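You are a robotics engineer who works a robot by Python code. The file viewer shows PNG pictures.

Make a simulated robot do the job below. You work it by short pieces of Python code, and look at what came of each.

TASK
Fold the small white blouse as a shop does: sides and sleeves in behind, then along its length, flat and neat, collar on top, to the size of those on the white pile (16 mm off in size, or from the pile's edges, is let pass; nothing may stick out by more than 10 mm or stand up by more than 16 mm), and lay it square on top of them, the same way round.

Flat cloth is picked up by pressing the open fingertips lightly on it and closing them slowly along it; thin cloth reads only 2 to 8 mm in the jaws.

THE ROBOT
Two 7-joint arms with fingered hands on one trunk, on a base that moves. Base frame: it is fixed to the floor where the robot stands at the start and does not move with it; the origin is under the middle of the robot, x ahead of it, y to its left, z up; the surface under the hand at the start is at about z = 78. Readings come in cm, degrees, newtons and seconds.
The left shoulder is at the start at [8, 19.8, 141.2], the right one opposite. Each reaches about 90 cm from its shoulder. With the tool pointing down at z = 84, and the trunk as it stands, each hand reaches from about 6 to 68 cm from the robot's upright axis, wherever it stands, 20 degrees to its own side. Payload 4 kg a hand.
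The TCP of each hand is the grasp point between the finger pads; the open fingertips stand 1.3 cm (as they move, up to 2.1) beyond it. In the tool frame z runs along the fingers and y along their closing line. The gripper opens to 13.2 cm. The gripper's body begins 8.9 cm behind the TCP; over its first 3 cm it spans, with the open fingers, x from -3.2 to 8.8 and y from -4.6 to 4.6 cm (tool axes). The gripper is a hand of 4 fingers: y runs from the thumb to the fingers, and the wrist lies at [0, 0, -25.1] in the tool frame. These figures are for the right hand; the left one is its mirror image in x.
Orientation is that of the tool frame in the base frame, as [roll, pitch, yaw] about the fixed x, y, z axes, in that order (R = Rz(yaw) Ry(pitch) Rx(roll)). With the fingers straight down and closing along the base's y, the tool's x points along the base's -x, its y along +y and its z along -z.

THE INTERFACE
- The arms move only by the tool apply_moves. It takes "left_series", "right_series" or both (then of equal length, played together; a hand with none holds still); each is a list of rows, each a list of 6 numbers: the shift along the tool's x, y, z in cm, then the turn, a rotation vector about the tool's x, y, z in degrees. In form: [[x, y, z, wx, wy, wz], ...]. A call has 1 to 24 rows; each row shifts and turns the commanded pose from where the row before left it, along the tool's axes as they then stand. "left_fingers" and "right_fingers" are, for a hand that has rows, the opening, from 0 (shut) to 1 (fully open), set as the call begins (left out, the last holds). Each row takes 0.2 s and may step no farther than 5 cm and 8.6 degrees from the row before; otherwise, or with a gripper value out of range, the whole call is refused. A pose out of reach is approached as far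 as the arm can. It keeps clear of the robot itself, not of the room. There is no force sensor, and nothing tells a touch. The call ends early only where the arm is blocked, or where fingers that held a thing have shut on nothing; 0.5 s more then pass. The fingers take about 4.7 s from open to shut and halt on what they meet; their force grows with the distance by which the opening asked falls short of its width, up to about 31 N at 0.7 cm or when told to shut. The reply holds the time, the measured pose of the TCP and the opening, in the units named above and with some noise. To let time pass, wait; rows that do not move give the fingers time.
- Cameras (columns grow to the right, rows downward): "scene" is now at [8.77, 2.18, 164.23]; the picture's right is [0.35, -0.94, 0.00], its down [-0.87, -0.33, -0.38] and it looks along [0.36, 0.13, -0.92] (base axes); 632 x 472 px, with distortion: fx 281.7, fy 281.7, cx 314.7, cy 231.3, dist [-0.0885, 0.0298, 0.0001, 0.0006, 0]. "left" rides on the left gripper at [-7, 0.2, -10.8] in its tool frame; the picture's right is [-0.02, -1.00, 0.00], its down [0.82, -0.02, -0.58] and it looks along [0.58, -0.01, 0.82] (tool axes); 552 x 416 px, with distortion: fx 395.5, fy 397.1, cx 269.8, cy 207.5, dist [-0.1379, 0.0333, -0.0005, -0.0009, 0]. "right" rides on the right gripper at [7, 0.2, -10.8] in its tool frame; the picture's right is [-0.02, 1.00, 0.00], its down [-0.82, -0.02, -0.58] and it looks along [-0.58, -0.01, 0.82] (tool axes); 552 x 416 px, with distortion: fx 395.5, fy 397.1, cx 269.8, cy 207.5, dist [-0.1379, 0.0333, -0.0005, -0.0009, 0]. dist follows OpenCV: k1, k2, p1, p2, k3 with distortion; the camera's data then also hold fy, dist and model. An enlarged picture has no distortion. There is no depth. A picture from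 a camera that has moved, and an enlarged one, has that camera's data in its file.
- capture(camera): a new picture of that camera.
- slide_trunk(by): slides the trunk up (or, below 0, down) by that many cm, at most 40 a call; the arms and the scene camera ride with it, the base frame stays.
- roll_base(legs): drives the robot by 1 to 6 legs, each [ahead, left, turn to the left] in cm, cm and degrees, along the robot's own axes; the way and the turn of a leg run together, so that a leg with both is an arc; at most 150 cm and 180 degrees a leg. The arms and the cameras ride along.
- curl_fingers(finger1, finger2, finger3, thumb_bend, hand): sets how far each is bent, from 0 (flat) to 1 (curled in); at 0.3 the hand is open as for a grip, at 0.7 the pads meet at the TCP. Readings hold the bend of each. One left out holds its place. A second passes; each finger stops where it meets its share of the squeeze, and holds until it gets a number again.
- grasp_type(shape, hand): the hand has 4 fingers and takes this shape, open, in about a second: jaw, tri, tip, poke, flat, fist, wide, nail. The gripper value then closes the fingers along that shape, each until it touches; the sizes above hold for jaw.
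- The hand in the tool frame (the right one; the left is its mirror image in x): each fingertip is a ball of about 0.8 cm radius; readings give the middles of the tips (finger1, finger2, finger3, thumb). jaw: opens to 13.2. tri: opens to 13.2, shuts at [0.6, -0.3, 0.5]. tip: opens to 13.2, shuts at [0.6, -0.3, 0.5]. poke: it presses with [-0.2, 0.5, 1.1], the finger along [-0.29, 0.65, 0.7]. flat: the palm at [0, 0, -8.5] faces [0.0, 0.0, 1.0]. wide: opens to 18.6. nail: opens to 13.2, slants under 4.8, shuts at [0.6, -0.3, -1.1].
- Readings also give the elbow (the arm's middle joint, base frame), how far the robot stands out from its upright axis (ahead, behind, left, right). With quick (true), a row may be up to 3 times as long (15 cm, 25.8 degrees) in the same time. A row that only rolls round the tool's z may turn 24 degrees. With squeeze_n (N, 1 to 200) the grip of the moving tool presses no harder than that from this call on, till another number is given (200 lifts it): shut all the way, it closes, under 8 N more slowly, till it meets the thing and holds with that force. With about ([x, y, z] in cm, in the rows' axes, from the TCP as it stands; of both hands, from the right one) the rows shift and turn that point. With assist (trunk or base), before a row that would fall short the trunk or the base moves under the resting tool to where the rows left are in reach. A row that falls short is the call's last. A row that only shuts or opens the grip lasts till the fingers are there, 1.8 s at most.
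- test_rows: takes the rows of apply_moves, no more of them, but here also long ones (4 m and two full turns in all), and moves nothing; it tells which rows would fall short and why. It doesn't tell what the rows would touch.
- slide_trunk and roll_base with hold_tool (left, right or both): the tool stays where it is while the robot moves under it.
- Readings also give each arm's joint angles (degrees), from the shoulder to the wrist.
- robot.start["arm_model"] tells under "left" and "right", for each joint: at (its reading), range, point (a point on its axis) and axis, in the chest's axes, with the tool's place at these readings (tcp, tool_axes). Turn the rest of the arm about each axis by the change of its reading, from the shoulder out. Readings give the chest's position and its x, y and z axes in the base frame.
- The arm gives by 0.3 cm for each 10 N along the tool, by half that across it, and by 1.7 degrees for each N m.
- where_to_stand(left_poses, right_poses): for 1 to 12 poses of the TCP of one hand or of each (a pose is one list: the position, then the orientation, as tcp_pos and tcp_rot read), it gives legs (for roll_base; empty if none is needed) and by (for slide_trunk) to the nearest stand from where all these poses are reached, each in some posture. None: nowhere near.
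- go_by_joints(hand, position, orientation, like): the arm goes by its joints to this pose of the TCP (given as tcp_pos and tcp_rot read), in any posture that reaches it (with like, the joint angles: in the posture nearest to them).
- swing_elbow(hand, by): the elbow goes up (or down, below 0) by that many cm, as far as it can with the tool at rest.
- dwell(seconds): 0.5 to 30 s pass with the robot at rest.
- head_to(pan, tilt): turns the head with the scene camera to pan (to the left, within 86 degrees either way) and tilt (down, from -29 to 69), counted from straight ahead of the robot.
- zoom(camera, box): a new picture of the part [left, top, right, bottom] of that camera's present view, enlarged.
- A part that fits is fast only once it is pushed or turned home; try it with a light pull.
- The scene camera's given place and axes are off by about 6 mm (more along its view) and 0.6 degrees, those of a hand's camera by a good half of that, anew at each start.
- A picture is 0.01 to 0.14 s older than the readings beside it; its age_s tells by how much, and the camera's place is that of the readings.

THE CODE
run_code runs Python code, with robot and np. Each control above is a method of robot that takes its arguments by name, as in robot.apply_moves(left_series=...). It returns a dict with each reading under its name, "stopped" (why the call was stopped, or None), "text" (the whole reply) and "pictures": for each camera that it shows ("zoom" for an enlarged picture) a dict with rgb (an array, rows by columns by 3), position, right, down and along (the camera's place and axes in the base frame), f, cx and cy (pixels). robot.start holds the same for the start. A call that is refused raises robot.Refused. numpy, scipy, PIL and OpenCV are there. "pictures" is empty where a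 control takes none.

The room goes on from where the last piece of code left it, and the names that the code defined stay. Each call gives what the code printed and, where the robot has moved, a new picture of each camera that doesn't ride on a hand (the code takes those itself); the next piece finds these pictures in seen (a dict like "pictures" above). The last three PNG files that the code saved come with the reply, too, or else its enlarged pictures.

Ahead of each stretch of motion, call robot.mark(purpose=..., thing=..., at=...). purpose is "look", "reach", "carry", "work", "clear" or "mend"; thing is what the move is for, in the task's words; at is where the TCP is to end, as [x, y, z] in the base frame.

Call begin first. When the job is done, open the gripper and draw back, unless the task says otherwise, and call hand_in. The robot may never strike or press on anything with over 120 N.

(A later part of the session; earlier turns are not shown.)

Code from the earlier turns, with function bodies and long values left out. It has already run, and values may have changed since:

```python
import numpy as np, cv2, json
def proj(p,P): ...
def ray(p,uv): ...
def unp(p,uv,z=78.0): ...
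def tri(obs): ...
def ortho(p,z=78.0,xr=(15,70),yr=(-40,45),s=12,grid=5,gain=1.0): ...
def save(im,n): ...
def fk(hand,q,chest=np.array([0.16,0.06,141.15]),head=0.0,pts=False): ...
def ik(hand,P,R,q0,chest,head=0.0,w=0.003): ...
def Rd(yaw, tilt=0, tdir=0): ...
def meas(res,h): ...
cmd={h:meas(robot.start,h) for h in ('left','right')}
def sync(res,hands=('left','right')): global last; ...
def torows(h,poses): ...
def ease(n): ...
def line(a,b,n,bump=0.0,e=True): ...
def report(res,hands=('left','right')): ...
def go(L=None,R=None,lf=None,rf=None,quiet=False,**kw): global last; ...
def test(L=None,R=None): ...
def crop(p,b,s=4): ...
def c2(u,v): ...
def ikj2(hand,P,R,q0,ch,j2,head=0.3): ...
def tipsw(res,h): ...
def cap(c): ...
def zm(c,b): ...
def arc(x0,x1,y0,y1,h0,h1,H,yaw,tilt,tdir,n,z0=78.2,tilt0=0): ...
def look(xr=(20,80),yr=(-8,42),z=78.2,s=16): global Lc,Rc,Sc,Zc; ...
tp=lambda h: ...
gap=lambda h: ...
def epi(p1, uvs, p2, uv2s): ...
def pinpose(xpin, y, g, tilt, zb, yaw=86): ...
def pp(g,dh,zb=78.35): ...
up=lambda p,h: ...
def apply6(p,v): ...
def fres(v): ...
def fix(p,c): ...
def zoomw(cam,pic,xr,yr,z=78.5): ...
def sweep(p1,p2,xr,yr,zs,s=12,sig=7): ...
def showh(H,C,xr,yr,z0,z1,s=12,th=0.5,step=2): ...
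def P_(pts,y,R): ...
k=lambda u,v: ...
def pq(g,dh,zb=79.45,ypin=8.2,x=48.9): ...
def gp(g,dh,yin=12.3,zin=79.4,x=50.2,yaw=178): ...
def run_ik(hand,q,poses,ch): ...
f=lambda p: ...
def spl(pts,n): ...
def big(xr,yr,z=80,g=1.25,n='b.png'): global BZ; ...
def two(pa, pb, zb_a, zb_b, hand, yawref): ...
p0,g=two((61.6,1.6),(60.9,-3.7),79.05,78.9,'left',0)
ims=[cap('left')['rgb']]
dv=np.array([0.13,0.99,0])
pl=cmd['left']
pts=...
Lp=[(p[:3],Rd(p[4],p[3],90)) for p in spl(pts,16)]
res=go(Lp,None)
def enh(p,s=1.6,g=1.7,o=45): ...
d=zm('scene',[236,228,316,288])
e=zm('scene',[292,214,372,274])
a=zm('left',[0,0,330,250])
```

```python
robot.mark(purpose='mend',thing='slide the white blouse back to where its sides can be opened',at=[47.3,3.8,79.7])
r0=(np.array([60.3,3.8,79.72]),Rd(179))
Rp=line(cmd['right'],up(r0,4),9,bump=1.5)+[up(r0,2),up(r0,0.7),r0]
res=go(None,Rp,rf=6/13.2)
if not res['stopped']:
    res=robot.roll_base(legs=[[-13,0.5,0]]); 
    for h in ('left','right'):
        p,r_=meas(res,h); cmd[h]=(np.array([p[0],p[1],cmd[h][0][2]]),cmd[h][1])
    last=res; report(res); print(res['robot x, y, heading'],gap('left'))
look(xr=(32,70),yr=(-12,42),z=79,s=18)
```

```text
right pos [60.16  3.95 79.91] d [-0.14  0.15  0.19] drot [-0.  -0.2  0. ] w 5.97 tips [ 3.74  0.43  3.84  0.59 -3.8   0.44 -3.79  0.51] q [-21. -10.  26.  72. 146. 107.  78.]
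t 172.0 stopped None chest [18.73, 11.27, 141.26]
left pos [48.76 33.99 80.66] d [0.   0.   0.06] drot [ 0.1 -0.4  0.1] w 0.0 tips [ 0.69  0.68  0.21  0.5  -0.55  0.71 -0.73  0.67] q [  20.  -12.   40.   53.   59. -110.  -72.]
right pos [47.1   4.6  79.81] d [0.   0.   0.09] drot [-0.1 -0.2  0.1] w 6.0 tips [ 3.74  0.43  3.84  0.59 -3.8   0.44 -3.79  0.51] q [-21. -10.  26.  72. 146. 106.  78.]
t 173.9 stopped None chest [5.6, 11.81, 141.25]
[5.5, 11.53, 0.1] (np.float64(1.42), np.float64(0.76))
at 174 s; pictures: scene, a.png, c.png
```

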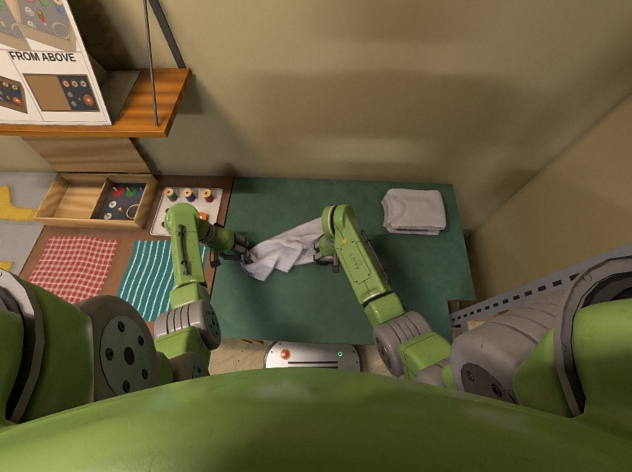

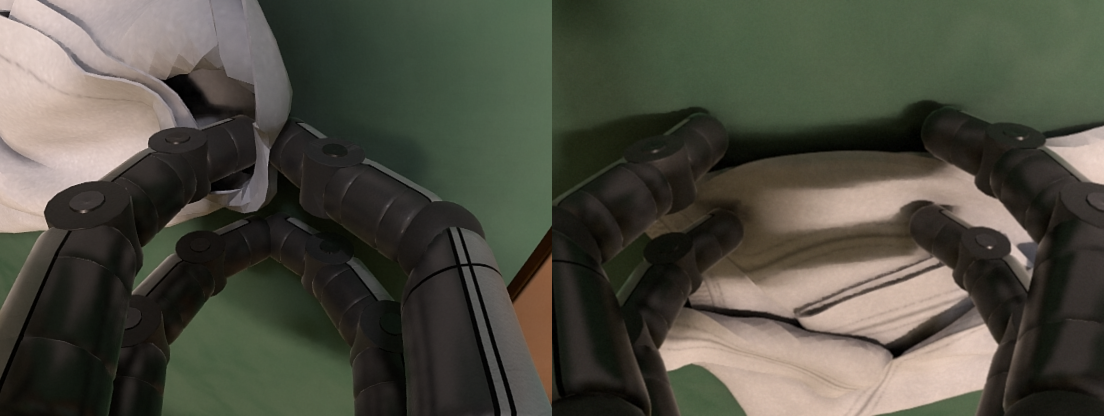

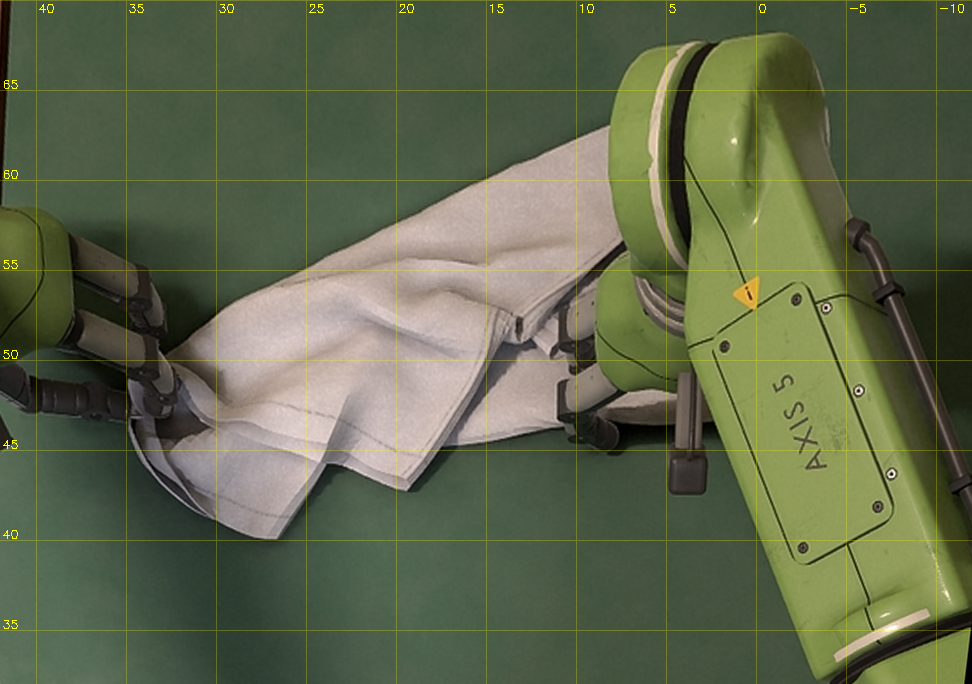

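```python
robot.mark(purpose='mend',thing='far flap and sleeve of the white blouse',at=[55,-5,80])
pl,pr=cmd['left'],cmd['right']
Lp=[(pl[0]+np.array(v),Rd(5,t_,-90)) for v,t_ in (((0,0.3,0.3),22),((0,0.8,0.6),18),((0,1.3,1.0),14),((0,1.8,2),10),((0,2,4),6))]
Lp+=line(Lp[-1],([47,31,96],Rd(30)),7)
Rp=[up(pr,1),up(pr,3)]+line(up(pr,3),([54,-10,96],Rd(200)),10)
res=go(Lp,Rp,lf=3.3/13.2,rf=3.3/13.2)
if res['stopped']: sync(res)
res=robot.slide_trunk(by=-9); sync(res); report(res)
look(xr=(34,70),yr=(-12,42),z=79,s=18)
```

```text
left pos [47.02 30.93 95.99] d [ 0.02 -0.07 -0.01] drot [ 0.3 -0.6  0. ] w 3.32 tips [ 2.47  0.47  2.32  0.61 -2.4   0.42 -2.41  0.54] q [  -1.  -37.   74.   69.   48. -132.  -10.]
right pos [ 54.06 -10.04  96.14] d [ 0.06 -0.04  0.14] drot [-0.2  0.   0.3] w 3.14 tips [ 2.38  0.56  2.39  0.49 -2.4   0.55 -2.44  0.66] q [  3. -12.  54.  67. 126. 140.  13.]
t 177.1 stopped None chest [5.78, 11.74, 141.25]
left pos [46.98 30.91 87.06] d [0. 0. 0.] drot [0. 0. 0.] w 3.32 tips [ 2.47  0.47  2.32  0.61 -2.4   0.42 -2.41  0.54] q [  -1.  -37.   72.   70.   49. -133.  -10.]
right pos [ 54.01 -10.03  87.19] d [0. 0. 0.] drot [0. 0. 0.] w 3.14 tips [ 2.38  0.56  2.39  0.49 -2.4   0.55 -2.44  0.66] q [  3. -12.  54.  67. 126. 140.  13.]
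t 178.7 stopped None chest [5.76, 11.74, 132.45]
at 179 s; pictures: scene, a.png, c.png
```

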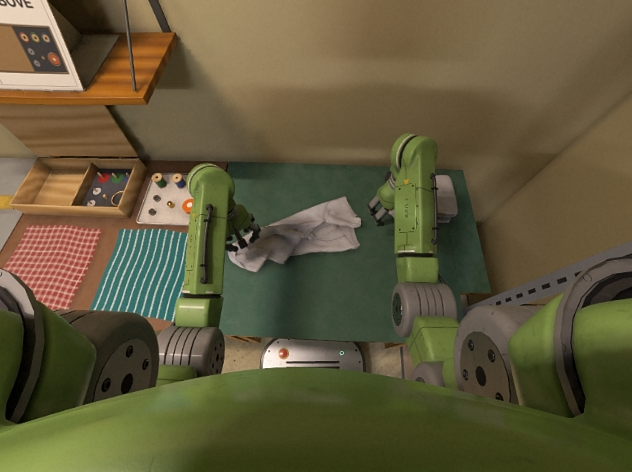

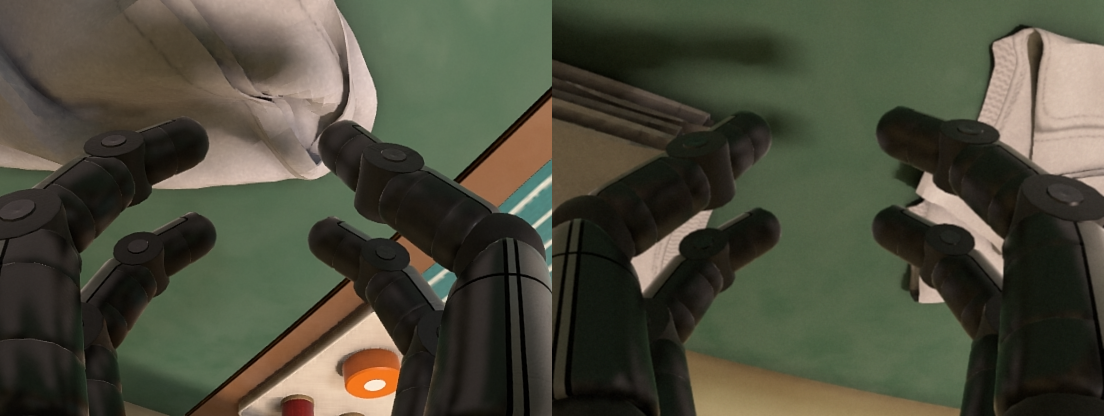

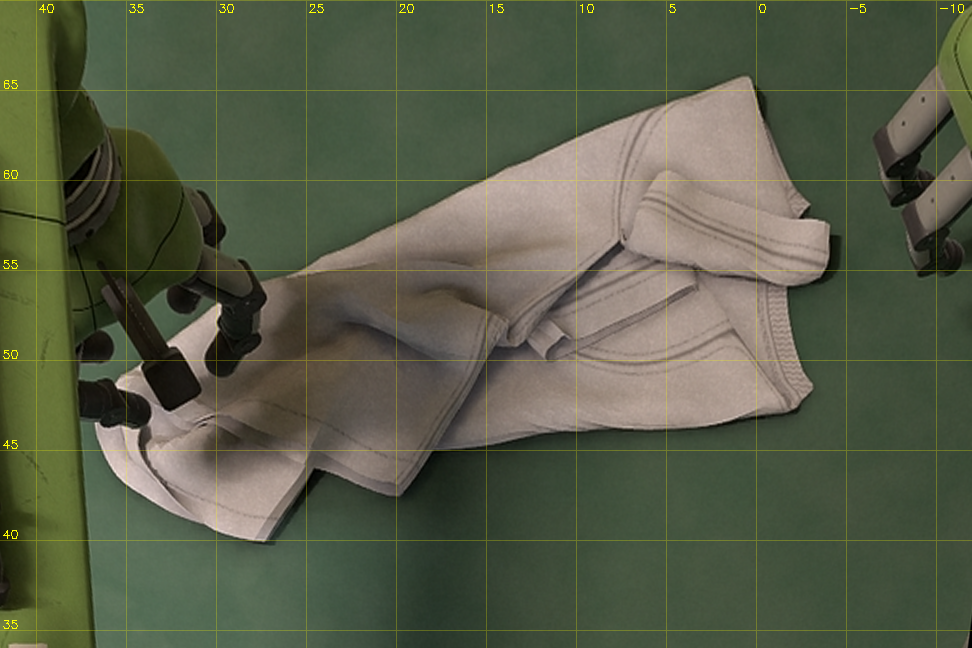

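```python
robot.mark(purpose='mend',thing='far hem corner of the white blouse',at=[41.5,19,79.4])
RL=Rd(-29)
offs={(sx,sy):RL@np.array([sx*1.8,sy*2.42,0.5]) for sx in (1,-1) for sy in (1,-1)}; print({k_:v.round(1) for k_,v in offs.items()})
o=offs[(1,-1)]; T=np.array([43.6,20.3,79.0])-o; T[2]=79.42
Lp=line(cmd['left'],(T+[0,0,3.5],RL),10)
res=go(Lp,None)
Lc=cap('left');save(np.clip(np.hstack([Lc['rgb'],cv2.resize(ortho(Lc,z=79,xr=(36,54),yr=(12,30),s=24,grid=2),(416,416))])*1.3,0,255).astype('uint8'),'a.png');print(tipsw(res,'left'))
```

```text
{(1, 1): array([ 0.4, -3. , -0.5]), (1, -1): array([ 2.7,  1.2, -0.5]), (-1, 1): array([-2.7, -1.2, -0.5]), (-1, -1): array([-0.4,  3. , -0.5])}
left pos [40.89 19.07 82.96] d [0.04 0.01 0.04] drot [0.1 0.2 0.1] w 3.32 tips [ 2.47  0.47  2.32  0.61 -2.4   0.42 -2.41  0.54] q [ -24.  -39.   62.   79.   46. -128.  -49.]
t 181.1 stopped None chest [5.75, 11.72, 132.45]
[[38.15 17.76 82.5 ]
 [41.35 16.17 82.34]
 [43.64 20.29 82.53]
 [40.44 22.07 82.43]]
at 181 s; pictures: scene, a.png
```

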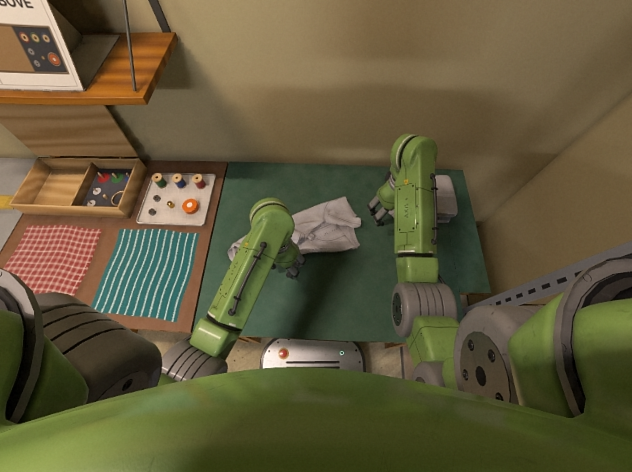

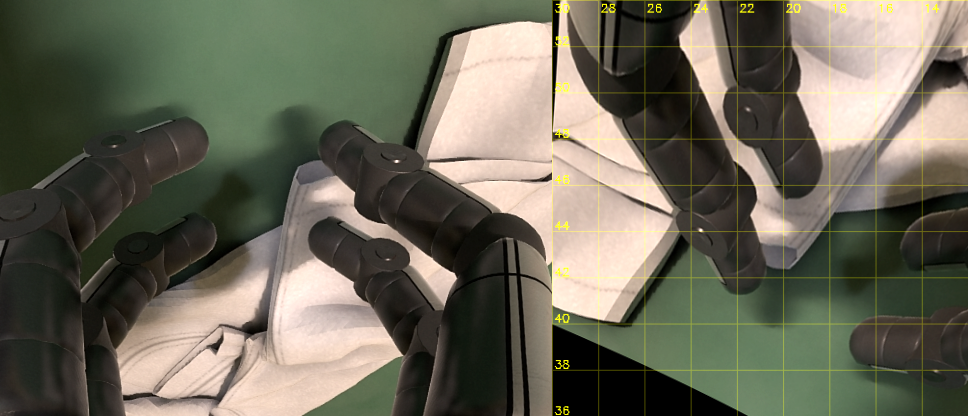

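```python
RT=Rd(-29,4,204); o=RT@np.array([1.8,-2.42,0.5])
def at(x,y,zb): return (np.array([x,y,zb+0.8])-o,RT)
Lp=[at(43.6,20.3,80),at(43.6,20.3,78.8),at(43.6,20.3,78.12)]+[at(43.6-4.6*t,20.3-0.5*t,78.12) for t in ease(7)]+[at(39,19.8,79),at(39.6,19.9,80.6)]
Lp+=line(Lp[-1],([41.3,19.4,83],RL),2,e=False)
res=go(Lp,None)
if res['stopped']: sync(res)
Lc=cap('left');save(np.clip(np.hstack([Lc['rgb'],cv2.resize(ortho(Lc,z=78.5,xr=(35,53),yr=(12,30),s=24,grid=2),(416,416))])*1.3,0,255).astype('uint8'),'a.png');print(tipsw(res,'left'))
```

```text
left pos [41.35 19.36 83.08] d [ 0.05 -0.04  0.08] drot [0.  0.4 0.1] w 3.27 tips [ 2.47  0.47  2.32  0.61 -2.42  0.67 -2.41  0.54] q [ -24.  -38.   62.   79.   47. -129.  -49.]
t 184.4 stopped None chest [5.81, 11.71, 132.23]
[[38.6  18.05 82.63]
 [41.81 16.45 82.47]
 [44.1  20.6  82.39]
 [40.9  22.36 82.54]]
at 184 s; pictures: scene, a.png
```

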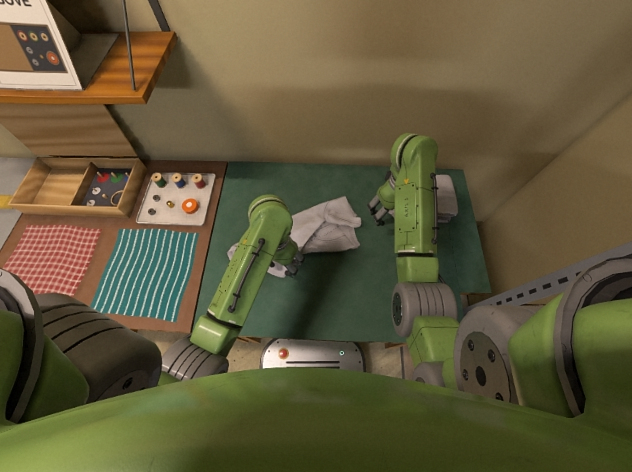

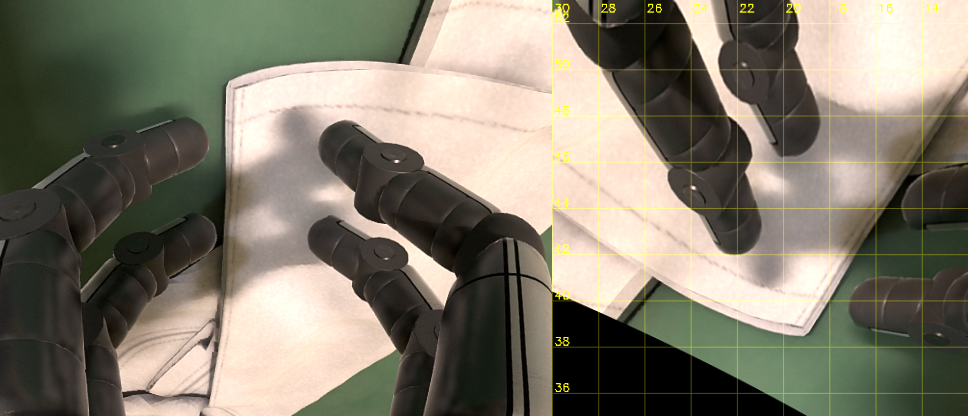

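```python
RL=Rd(-31); T=np.array([41.4,19.55,79.42]); nv=np.array([0.52,0.85,0])
res=go([(T+[0,0,h],RL) for h in (2.4,1.3,0.5,0.1,0)],None,lf=2.5/13.2)
ims=[cap('left')['rgb']]
res=go([(T+nv*s_,RL) for s_ in (0.5,0.85,1.05,1.05,1.05)],None,lf=0); print(gap('left')); ims.append(cap('left')['rgb'])
pl=cmd['left']
res=go([(pl[0]+np.array(v),Rd(y_)) for v,y_ in (((0.1,0.1,0.8),-31),((0.6,0.5,2.3),-33),((1.8,1.3,4),-37),((3.4,2.4,5.5),-42))],None); print(gap('left')); ims.append(cap('left')['rgb'])
save(np.clip(np.hstack(ims)*1.2,0,255).astype('uint8'),'a.png')
```

```text
left pos [41.41 19.49 79.58] d [ 0.01 -0.06  0.16] drot [-0.1  0.2  0. ] w 2.35 tips [ 1.95  0.5   2.03  0.51 -1.91  0.51 -2.04  0.49] q [ -23.  -35.   56.   78.   42. -122.  -56.]
t 185.6 stopped None chest [5.73, 11.71, 132.23]
left pos [41.99 20.39 79.73] d [ 0.04 -0.05  0.31] drot [-0.2  0.1  0. ] w 0.0 tips [ 0.8   0.76  0.78  0.7  -0.7   0.78 -0.81  0.63] q [ -21.  -35.   55.   78.   42. -122.  -58.]
t 187.1 stopped None chest [5.66, 11.7, 132.23]
(np.float64(1.61), np.float64(1.48))
left pos [45.33 22.79 84.91] d [-0.02 -0.05 -0.01] drot [-0.4  0.3  0. ] w 0.2 tips [ 0.6   0.42  0.74  0.41 -0.62  0.36 -0.68  0.4 ] q [ -15.  -32.   62.   76.   50. -134.  -67.]
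t 189.4 stopped None chest [5.79, 11.72, 132.23]
(np.float64(1.28), np.float64(1.3599999999999999))
at 189 s; pictures: scene, a.png
```

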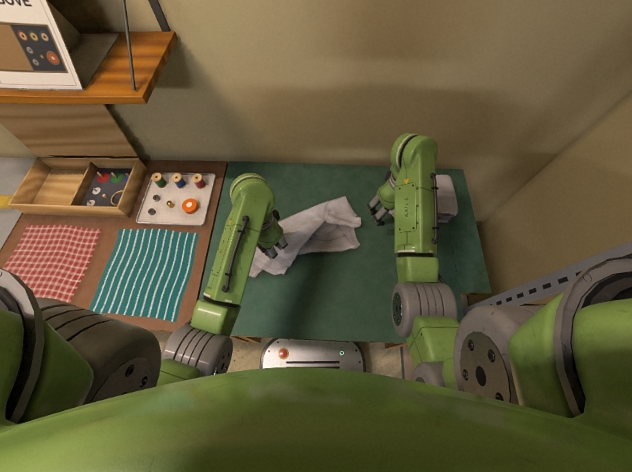

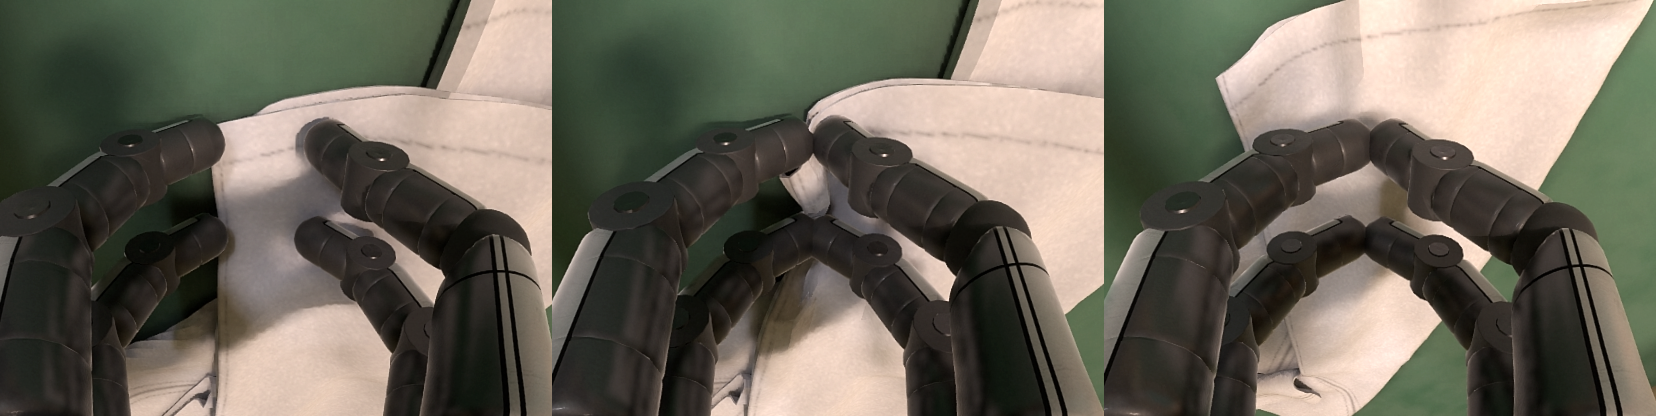

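```python
Lc=cap('left');Sc=cap('scene')
save(np.hstack([ortho(Lc,z=78.5,xr=(34,56),yr=(10,34),s=24,grid=2,gain=1.2),ortho(zoomw('scene',Sc,(34,56),(10,34)),z=78.5,xr=(34,56),yr=(10,34),s=24,grid=2,gain=1.2)]),'a.png')
print(unp(Lc,(113,78),78.5),unp(Lc,(143,40),78.5),unp(Lc,(140,148),78.5))
```

```text
[39.3  18.89 78.5 ] [39.15 21.15 78.5 ] [42.35 17.12 78.5 ]
at 189 s; pictures: a.png
```

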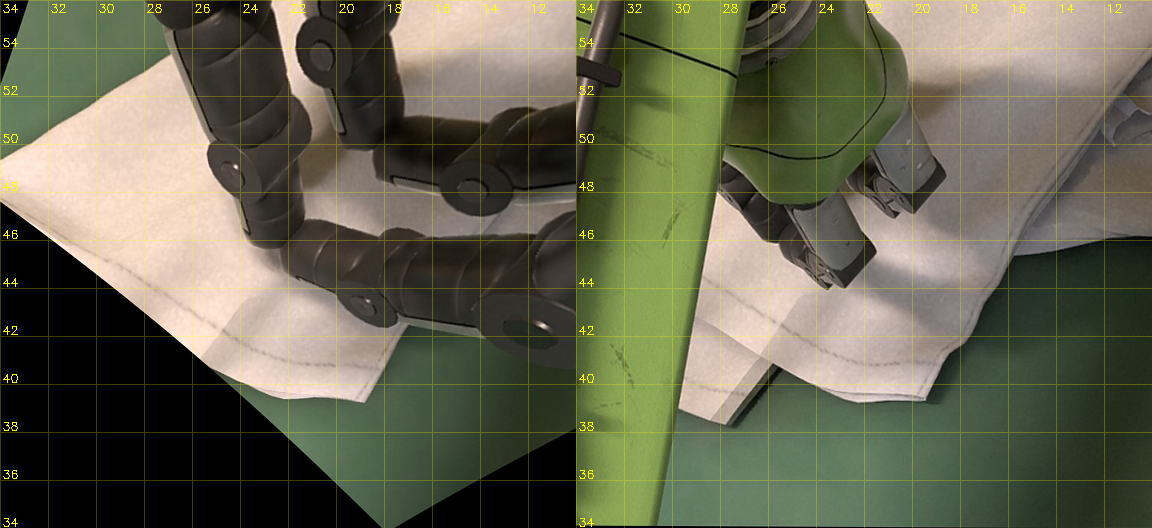

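```python
RL=Rd(-7,3,173); T=np.array([39.55,21.3,79.52]); nv=np.array([0.12,0.99,0])
Lp=line(cmd['left'],(T+[0,0,2.2],RL),6,e=False)+[(T+[0,0,h],RL) for h in (1.0,0.3,0)]
res=go(Lp,None,lf=3.2/13.2); print(tipsw(res,'left'))
ims=[cap('left')['rgb']]
res=go([(T+nv*s_,RL) for s_ in (0.3,0.55,0.7,0.7,0.7,0.7)],None,lf=0); print(gap('left')); ims.append(cap('left')['rgb'])
pl=cmd['left']
res=go([(pl[0]+np.array(v),Rd(y_)) for v,y_ in (((0.1,0.1,0.8),-7),((0.6,0.5,2.3),-9),((1.8,1.3,4),-13),((3.4,2.4,5.5),-18))],None); print(gap('left')); ims.append(cap('left')['rgb'])
save(np.clip(np.hstack(ims)*1.2,0,255).astype('uint8'),'a.png')
```

```text
left pos [39.49 21.24 79.64] d [-0.06 -0.06  0.12] drot [-0.2  0.1  0. ] w 3.28 tips [ 2.45  0.61  2.35  0.5  -2.39  0.52 -2.43  0.53] q [ -21.  -41.   62.   75.   43. -123.  -34.]
t 191.6 stopped None chest [5.69, 11.72, 132.23]
[[37.43 19.02 79.13]
 [40.95 18.69 79.05]
 [41.51 23.4  79.02]
 [37.88 23.88 79.2 ]]
left pos [39.59 21.88 79.68] d [-0.04 -0.11  0.16] drot [-0.2  0.  -0.1] w 0.0 tips [ 0.83  0.77  0.8   0.61 -1.01  0.45 -0.49  0.62] q [ -20.  -42.   62.   75.   43. -122.  -35.]
t 193.2 stopped None chest [5.69, 11.71, 132.23]
(np.float64(1.3199999999999998), np.float64(1.81))
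left pos [43.02 24.41 85.01] d [-0.01  0.02 -0.01] drot [-0.   0.3 -0.1] w 0.0 tips [ 0.73  0.73  0.68  0.59 -0.92  0.52 -0.25  0.61] q [ -14.  -40.   66.   79.   49. -133.  -46.]
t 194.9 stopped None chest [5.79, 11.74, 132.2]
(np.float64(0.98), np.float64(1.6))
at 195 s; pictures: scene, a.png
```

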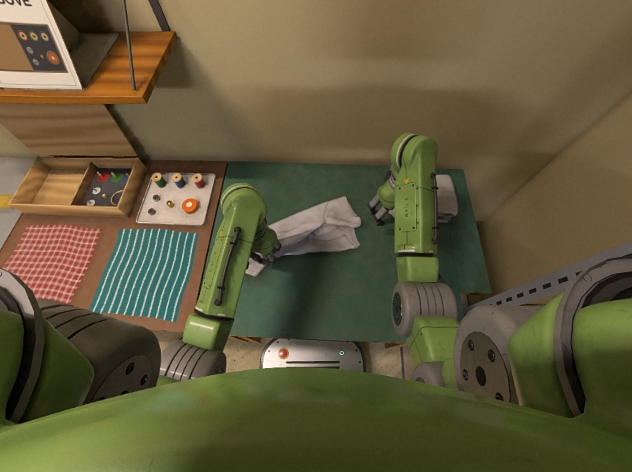

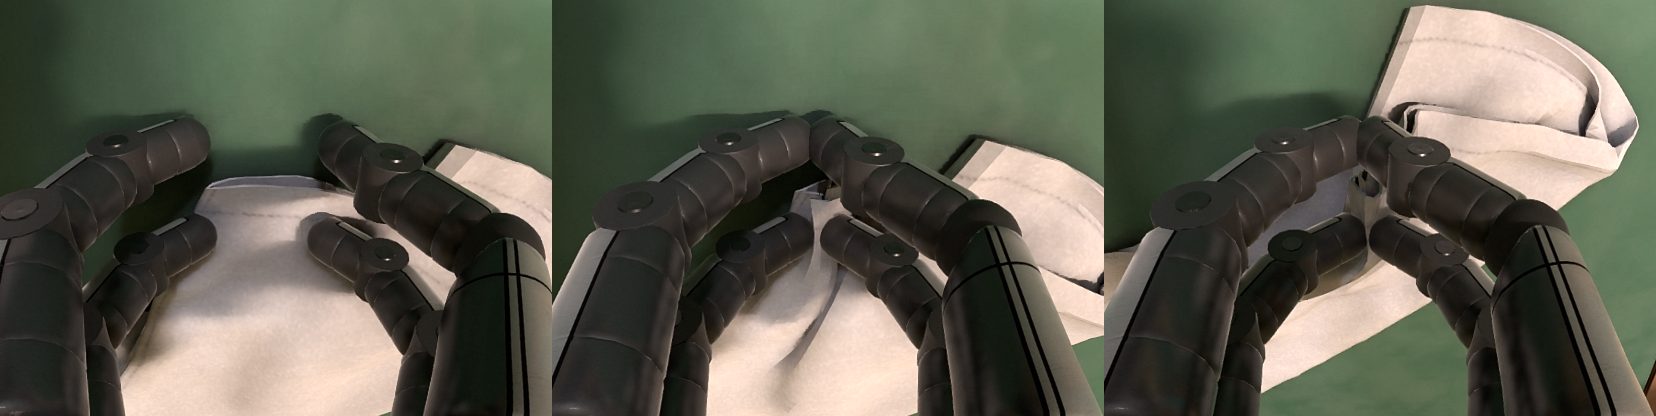

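```python
Rp=line(cmd['right'],([56.4,-1.3,84],Rd(-105)),9)
res=go(None,Rp,rf=5.2/13.2)
Rc=cap('right');a=zm('right',[130,0,440,300])
Sc=cap('scene')
save(np.hstack([ortho(a,z=80,xr=(48,66),yr=(-8,10),s=28,grid=2,gain=1.3),ortho(Zc,z=80,xr=(48,66),yr=(-8,10),s=28,grid=2,gain=1.3)]),'a.png');save(enh(a,g=1.5,o=20),'b.png');print(tipsw(res,'right'))
```

```text
right pos [56.52 -1.22 83.9 ] d [ 0.12  0.08 -0.1 ] drot [ 0.1 -0.   0.1] w 5.12 tips [ 3.37  0.65  3.42  0.53 -3.4   0.48 -3.34  0.58] q [ -9.  -6.  51.  57. 134. 128. -22.]
t 199.7 stopped None chest [5.79, 11.76, 132.2]
[[52.82 -2.02 83.25]
 [53.69  1.44 83.37]
 [60.27 -0.35 83.42]
 [59.27 -3.86 83.32]]
at 201 s; pictures: scene, a.png, b.png
```

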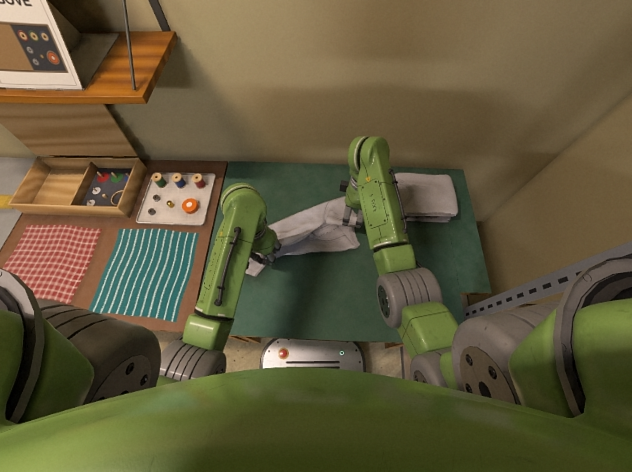

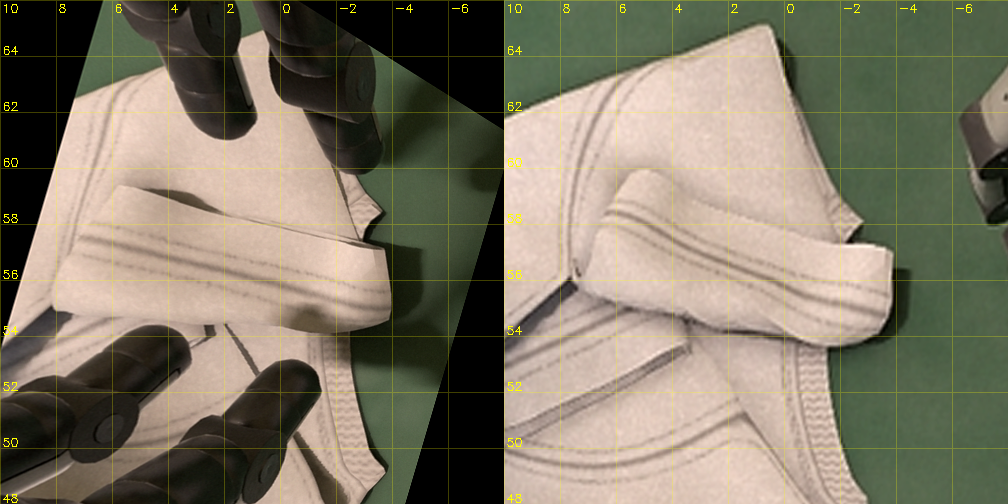

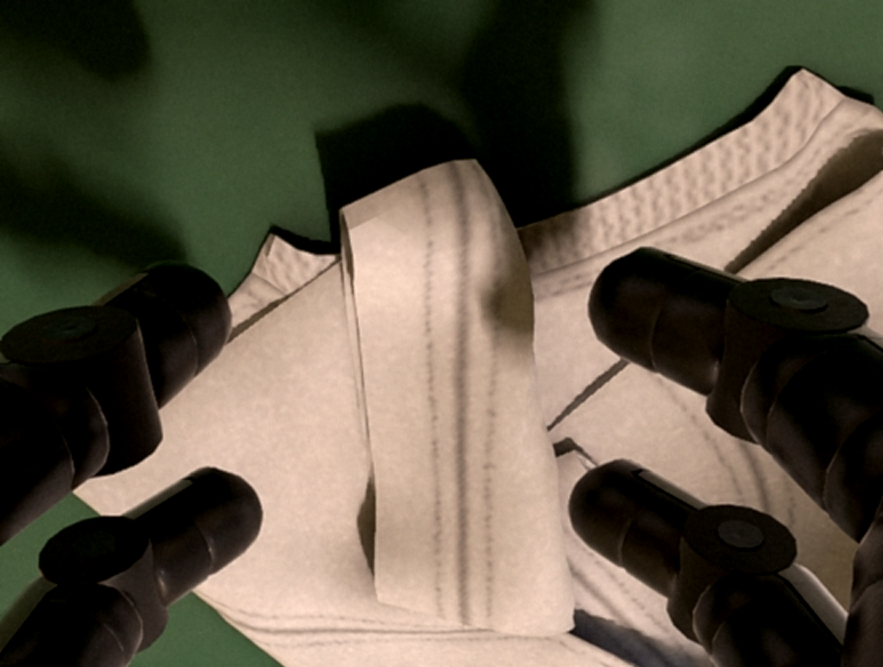

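```python
RR=Rd(-105); T=np.array([55.9,-1.5,80.0])
go(None,[(T+[0,0,h],RR) for h in (2.5,1.2,0.3,0)],quiet=True)
res=go(None,[(T,RR)],rf=0); res=go(None,[(T,RR)]*2); print(gap('right')); ims=[cap('right')['rgb']]
res=go(None,[(T+np.array(v),RR) for v in ((0.1,0.1,0.8),(0.6,0.5,2.3),(1.6,1.2,4),(3,2,5.5))]); print(gap('right')); ims.append(cap('right')['rgb'])
save(np.clip(np.hstack(ims)*1.2,0,255).astype('uint8'),'a.png')
```

```text
right pos [55.97 -1.46 80.01] d [0.07 0.04 0.01] drot [ 0.2 -0.1  0. ] w 0.0 tips [ 0.89  0.7   0.84  0.61 -0.89  0.62 -0.47  0.62] q [ -9.  -5.  45.  58. 139. 120. -17.]
t 206.9 stopped None chest [5.75, 11.76, 132.2]
right pos [55.96 -1.45 80.02] d [0.06 0.05 0.02] drot [ 0.2 -0.1  0. ] w 0.0 tips [ 0.89  0.7   0.84  0.61 -0.89  0.62 -0.47  0.62] q [ -9.  -5.  45.  58. 139. 120. -17.]
t 207.5 stopped None chest [5.75, 11.76, 132.2]
(np.float64(1.3599999999999999), np.float64(1.73))
right pos [58.96  0.51 85.43] d [ 0.06  0.01 -0.07] drot [ 0.1 -0.   0. ] w 0.0 tips [ 0.89  0.7   0.84  0.61 -0.89  0.62 -0.47  0.62] q [-11.   1.  49.  53. 134. 129. -21.]
t 209.7 stopped None chest [5.8, 11.77, 132.2]
(np.float64(1.3599999999999999), np.float64(1.73))
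at 210 s; pictures: scene, a.png
```

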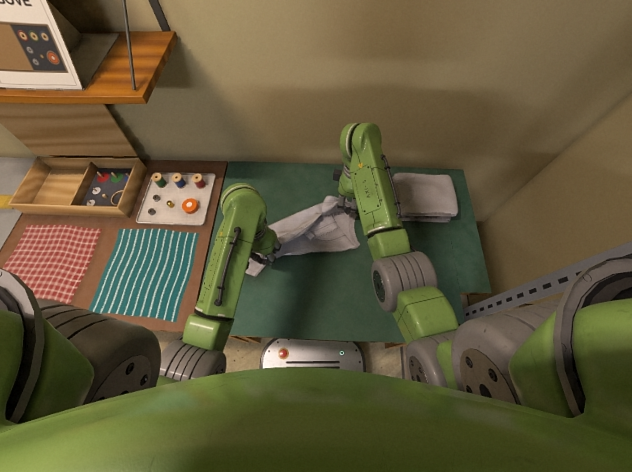

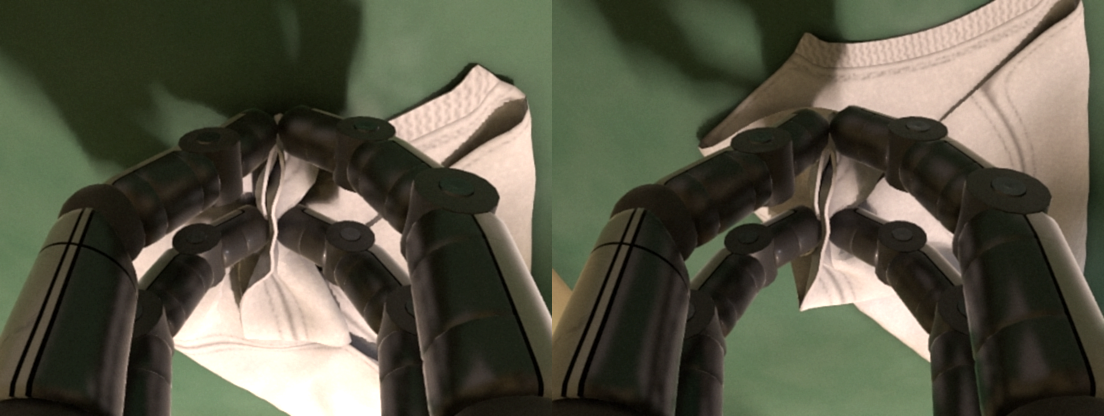

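```python
robot.mark(purpose='mend',thing='open the far side of the white blouse',at=[73,11,83])
ptsL=[(43,24.4,85,-18),(47,26.3,89,-28),(52.5,29,90.5,-40),(58,32,88.3,-52),(62,34,84.5,-61),(64,34.7,81.2,-65)]
ptsR=[(58.9,0.5,85.5,-105,0),(60.5,2.5,88.5,-103,2),(63.5,5.5,90.5,-100,6),(67.5,8.3,89.5,-97,11),(71,10.2,86.3,-94,16),(73,11,83.5,-93,19)]
Lp=[(p[:3],Rd(p[3])) for p in spl(ptsL,16)];Rp=[(p[:3],Rd(p[3],p[4],0)) for p in spl(ptsR,16)]
test(Lp,Rp)
res=go(Lp,Rp); print(gap('left'),gap('right'))
if res['stopped']: sync(res)
look(xr=(32,80),yr=(-8,42),z=78.5,s=17)
```

```text
every row is in reach
left fingertips at the last pose, as now bent (base frame): [[62.5, 36.0, 80.4], [64.1, 32.8, 80.6], [65.5, 33.5, 80.5], [63.3, 36.5, 80.5]]
right fingertips at the last pose, as now bent (base frame): [[72.3, 9.2, 82.5], [72.5, 12.8, 82.7], [74.1, 12.7, 83.3], [73.6, 9.1, 83.1]]
left pos [63.98 34.77 81.05] d [-0.02  0.07 -0.15] drot [0.  0.2 0.2] w 0.0 tips [ 0.73  0.73  0.68  0.59 -0.76  0.55 -0.25  0.61] q [   4.   17.   29.   50.   39. -117. -119.]
right pos [73.09 11.04 83.47] d [ 0.09  0.04 -0.03] drot [ 0.3 -0.1 -0.3] w 0.0 tips [ 0.83  0.6   0.7   0.65 -0.89  0.62 -0.47  0.62] q [-20.  30.  21.  41. 148.  88.  -1.]
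t 214.6 stopped None chest [5.98, 11.84, 132.2]
(np.float64(0.98), np.float64(1.44)) (np.float64(1.2999999999999998), np.float64(1.5899999999999999))
at 216 s; pictures: scene, a.png, c.png
```

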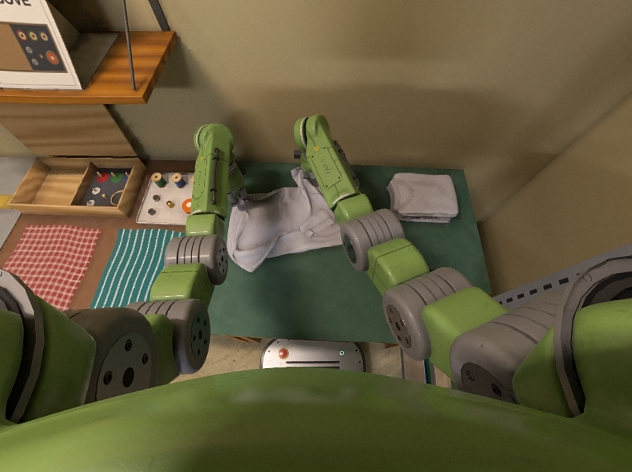

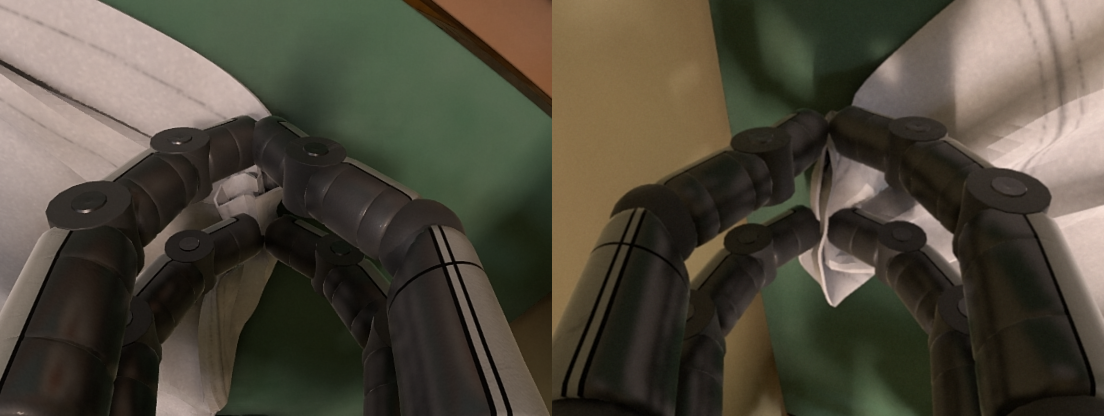

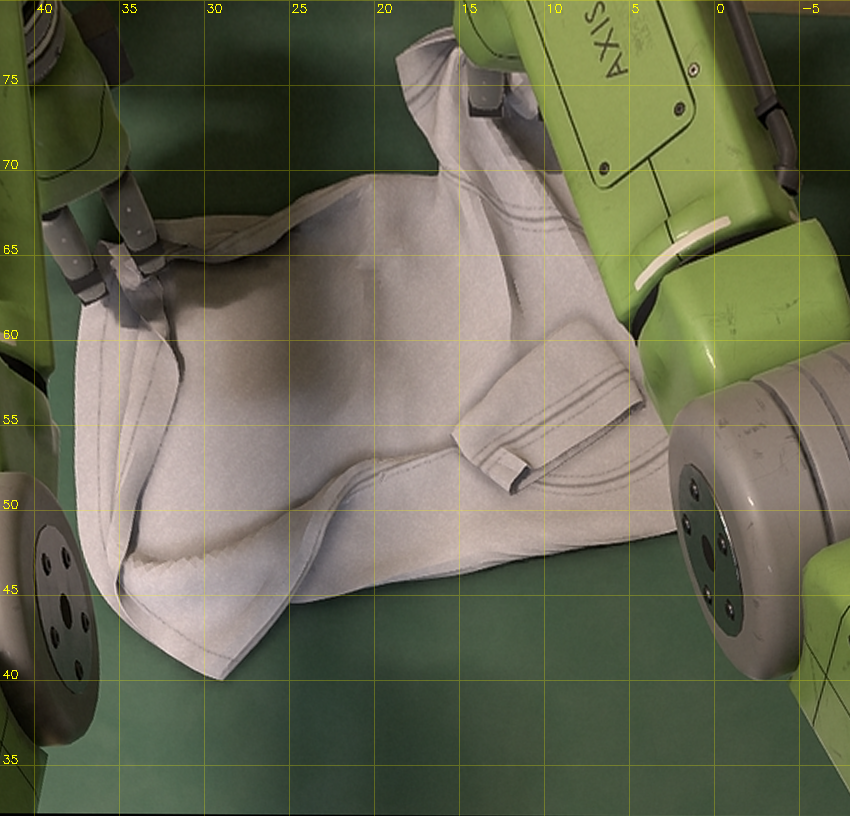

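```python
d=zm('scene',[218,195,318,280]);a=zm('left',[0,0,330,250])
save(enh(d,g=1.5,o=30),'a.png');save(enh(a,g=1.3,o=20),'c.png')
```

```text
at 219 s; pictures: a.png, c.png
```

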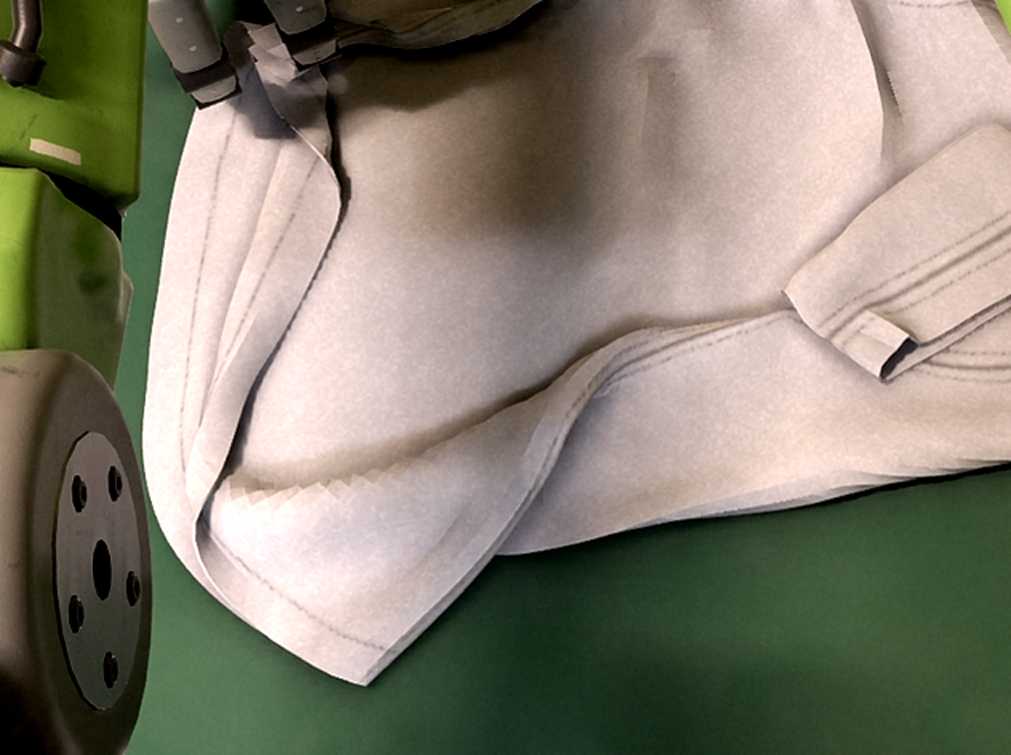

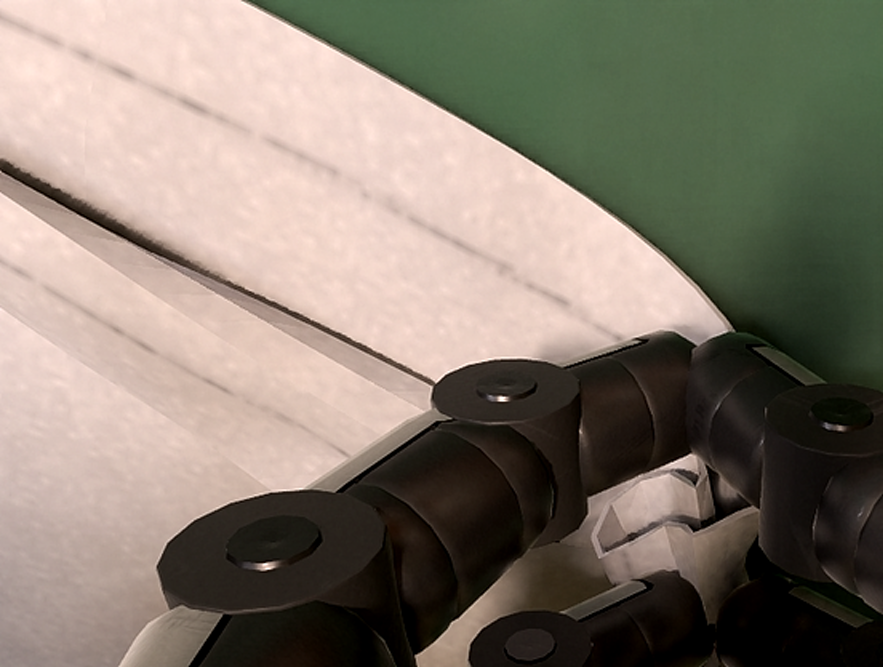

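```python
robot.mark(purpose='mend',thing='far side of the white blouse',at=[57,30,86])
pl,pr=cmd['left'],cmd['right']
go([(pl[0]+np.array([0.8,0.3,-0.6]),pl[1]),(pl[0]+np.array([1.6,0.5,-0.9]),pl[1])],[(pr[0]+np.array([0.5,0,-1.2]),pr[1]),(pr[0]+np.array([1,0,-2.3]),pr[1])],quiet=True)
pl,pr=cmd['left'],cmd['right']
Lp=[(pl[0]+np.array(v),pl[1]) for v in ((0.4,0.2,0),(0.9,0.4,0),(1.4,0.6,0.1),(1.9,0.8,0.3),(2.2,0.9,1),(2,0.8,3))]; Lp+=line(Lp[-1],([56,31,86],Rd(-30)),7,bump=1)
Rp=[(pr[0]+np.array(v),pr[1]) for v in ((0,0,0),(0,0,0.2),(0,0,0.4),(0,0,0.8),(-0.2,0,2),(-0.8,0,4))]; Rp+=line(Rp[-1],([58,-3,88],Rd(-75)),7,bump=1.5)
res=go(Lp,Rp,lf=3.3/13.2,rf=3.3/13.2)
if res['stopped']: sync(res)
look(xr=(32,80),yr=(-8,42),z=78.5,s=17)
```

```text
left pos [55.92 30.99 86.03] d [-0.08 -0.01  0.03] drot [0.1 0.2 0.2] w 3.35 tips [ 2.38  0.47  2.5   0.47 -2.43  0.54 -2.36  0.49] q [  -1.   -7.   49.   64.   51. -136.  -68.]
right pos [57.91 -3.04 87.95] d [-0.09 -0.04 -0.05] drot [ 0.5 -0.4 -0. ] w 3.28 tips [ 2.48  0.52  2.4   0.48 -2.49  0.5  -2.4   0.43] q [ -6.  -6.  58.  53. 132. 132. -57.]
t 222.9 stopped None chest [5.82, 11.75, 132.64]
at 223 s; pictures: scene, a.png, c.png
```

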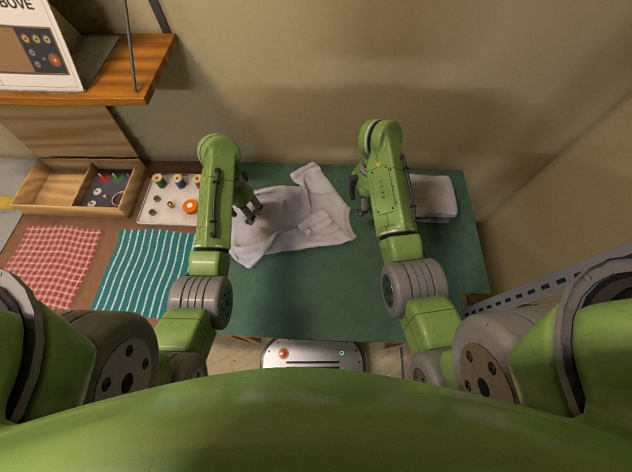

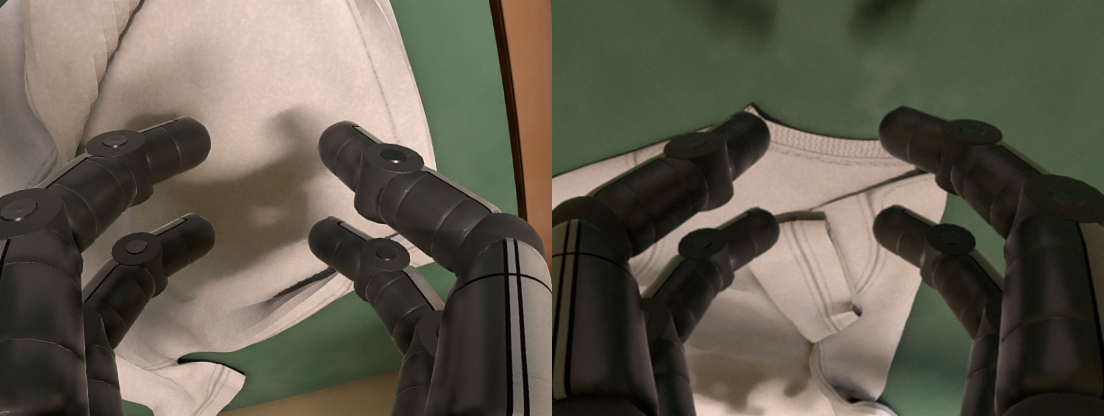

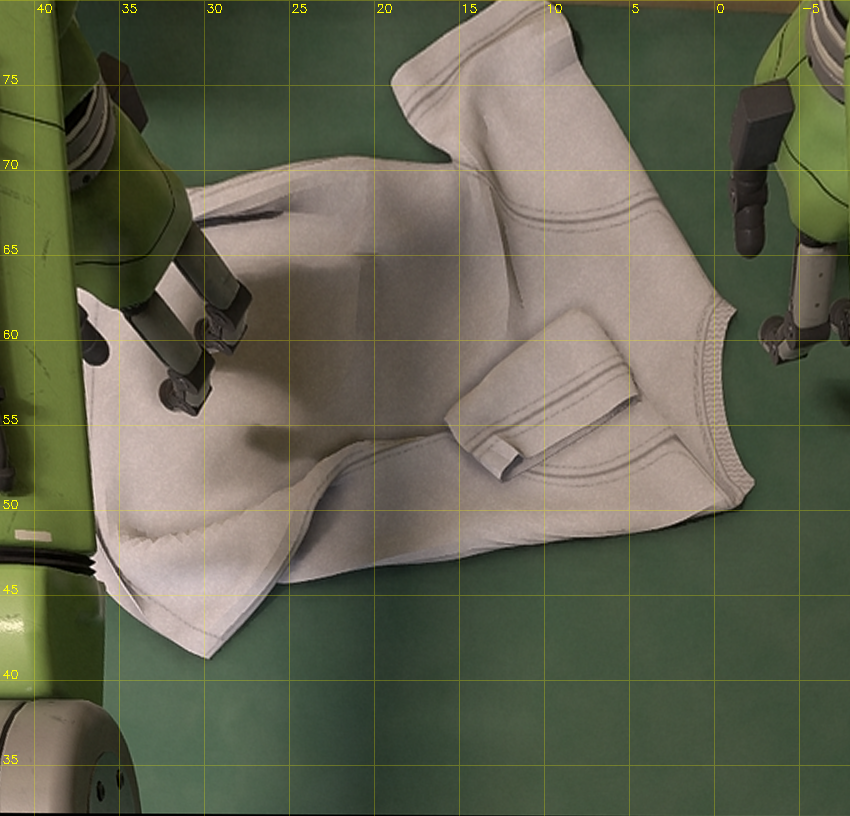

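```python
robot.mark(purpose='mend',thing='near hem corner of the white blouse',at=[43,32,79.5])
r0=(np.array([52.6,6.3,79.72]),Rd(-82))
Rp=line(cmd['right'],up(r0,3),5,e=False)+[up(r0,1.5),up(r0,0.5),r0]+line(r0,(r0[0]+np.array([-5.2,-0.4,0]),Rd(-89)),12)
Lp=line(cmd['left'],([43.5,32,84.5],Rd(-42)),9); Lp+=[Lp[-1]]*(len(Rp)-9)
res=go(Lp,Rp)
if res['stopped']: sync(res)
look(xr=(32,80),yr=(-8,42),z=78.5,s=17)
save(ortho(Lc,z=78.5,xr=(36,56),yr=(20,40),s=30,grid=2,gain=1.2),'b.png')
```

```text
left pos [43.4  31.94 84.51] d [-0.1  -0.06  0.01] drot [-0.   0.3  0.2] w 3.35 tips [ 2.38  0.47  2.5   0.47 -2.43  0.54 -2.36  0.49] q [   1.  -34.   53.   88.   52. -137.  -81.]
right pos [47.5   5.98 79.86] d [0.1  0.08 0.14] drot [ 0.5 -0.7  0.1] w 3.3 tips [ 2.43  0.51  2.4   0.48 -2.49  0.5  -2.4   0.43] q [-22. -19.  48.  71. 138. 122. -21.]
t 227.1 stopped None chest [5.69, 11.79, 132.63]
at 227 s; pictures: scene, a.png, c.png, b.png
```

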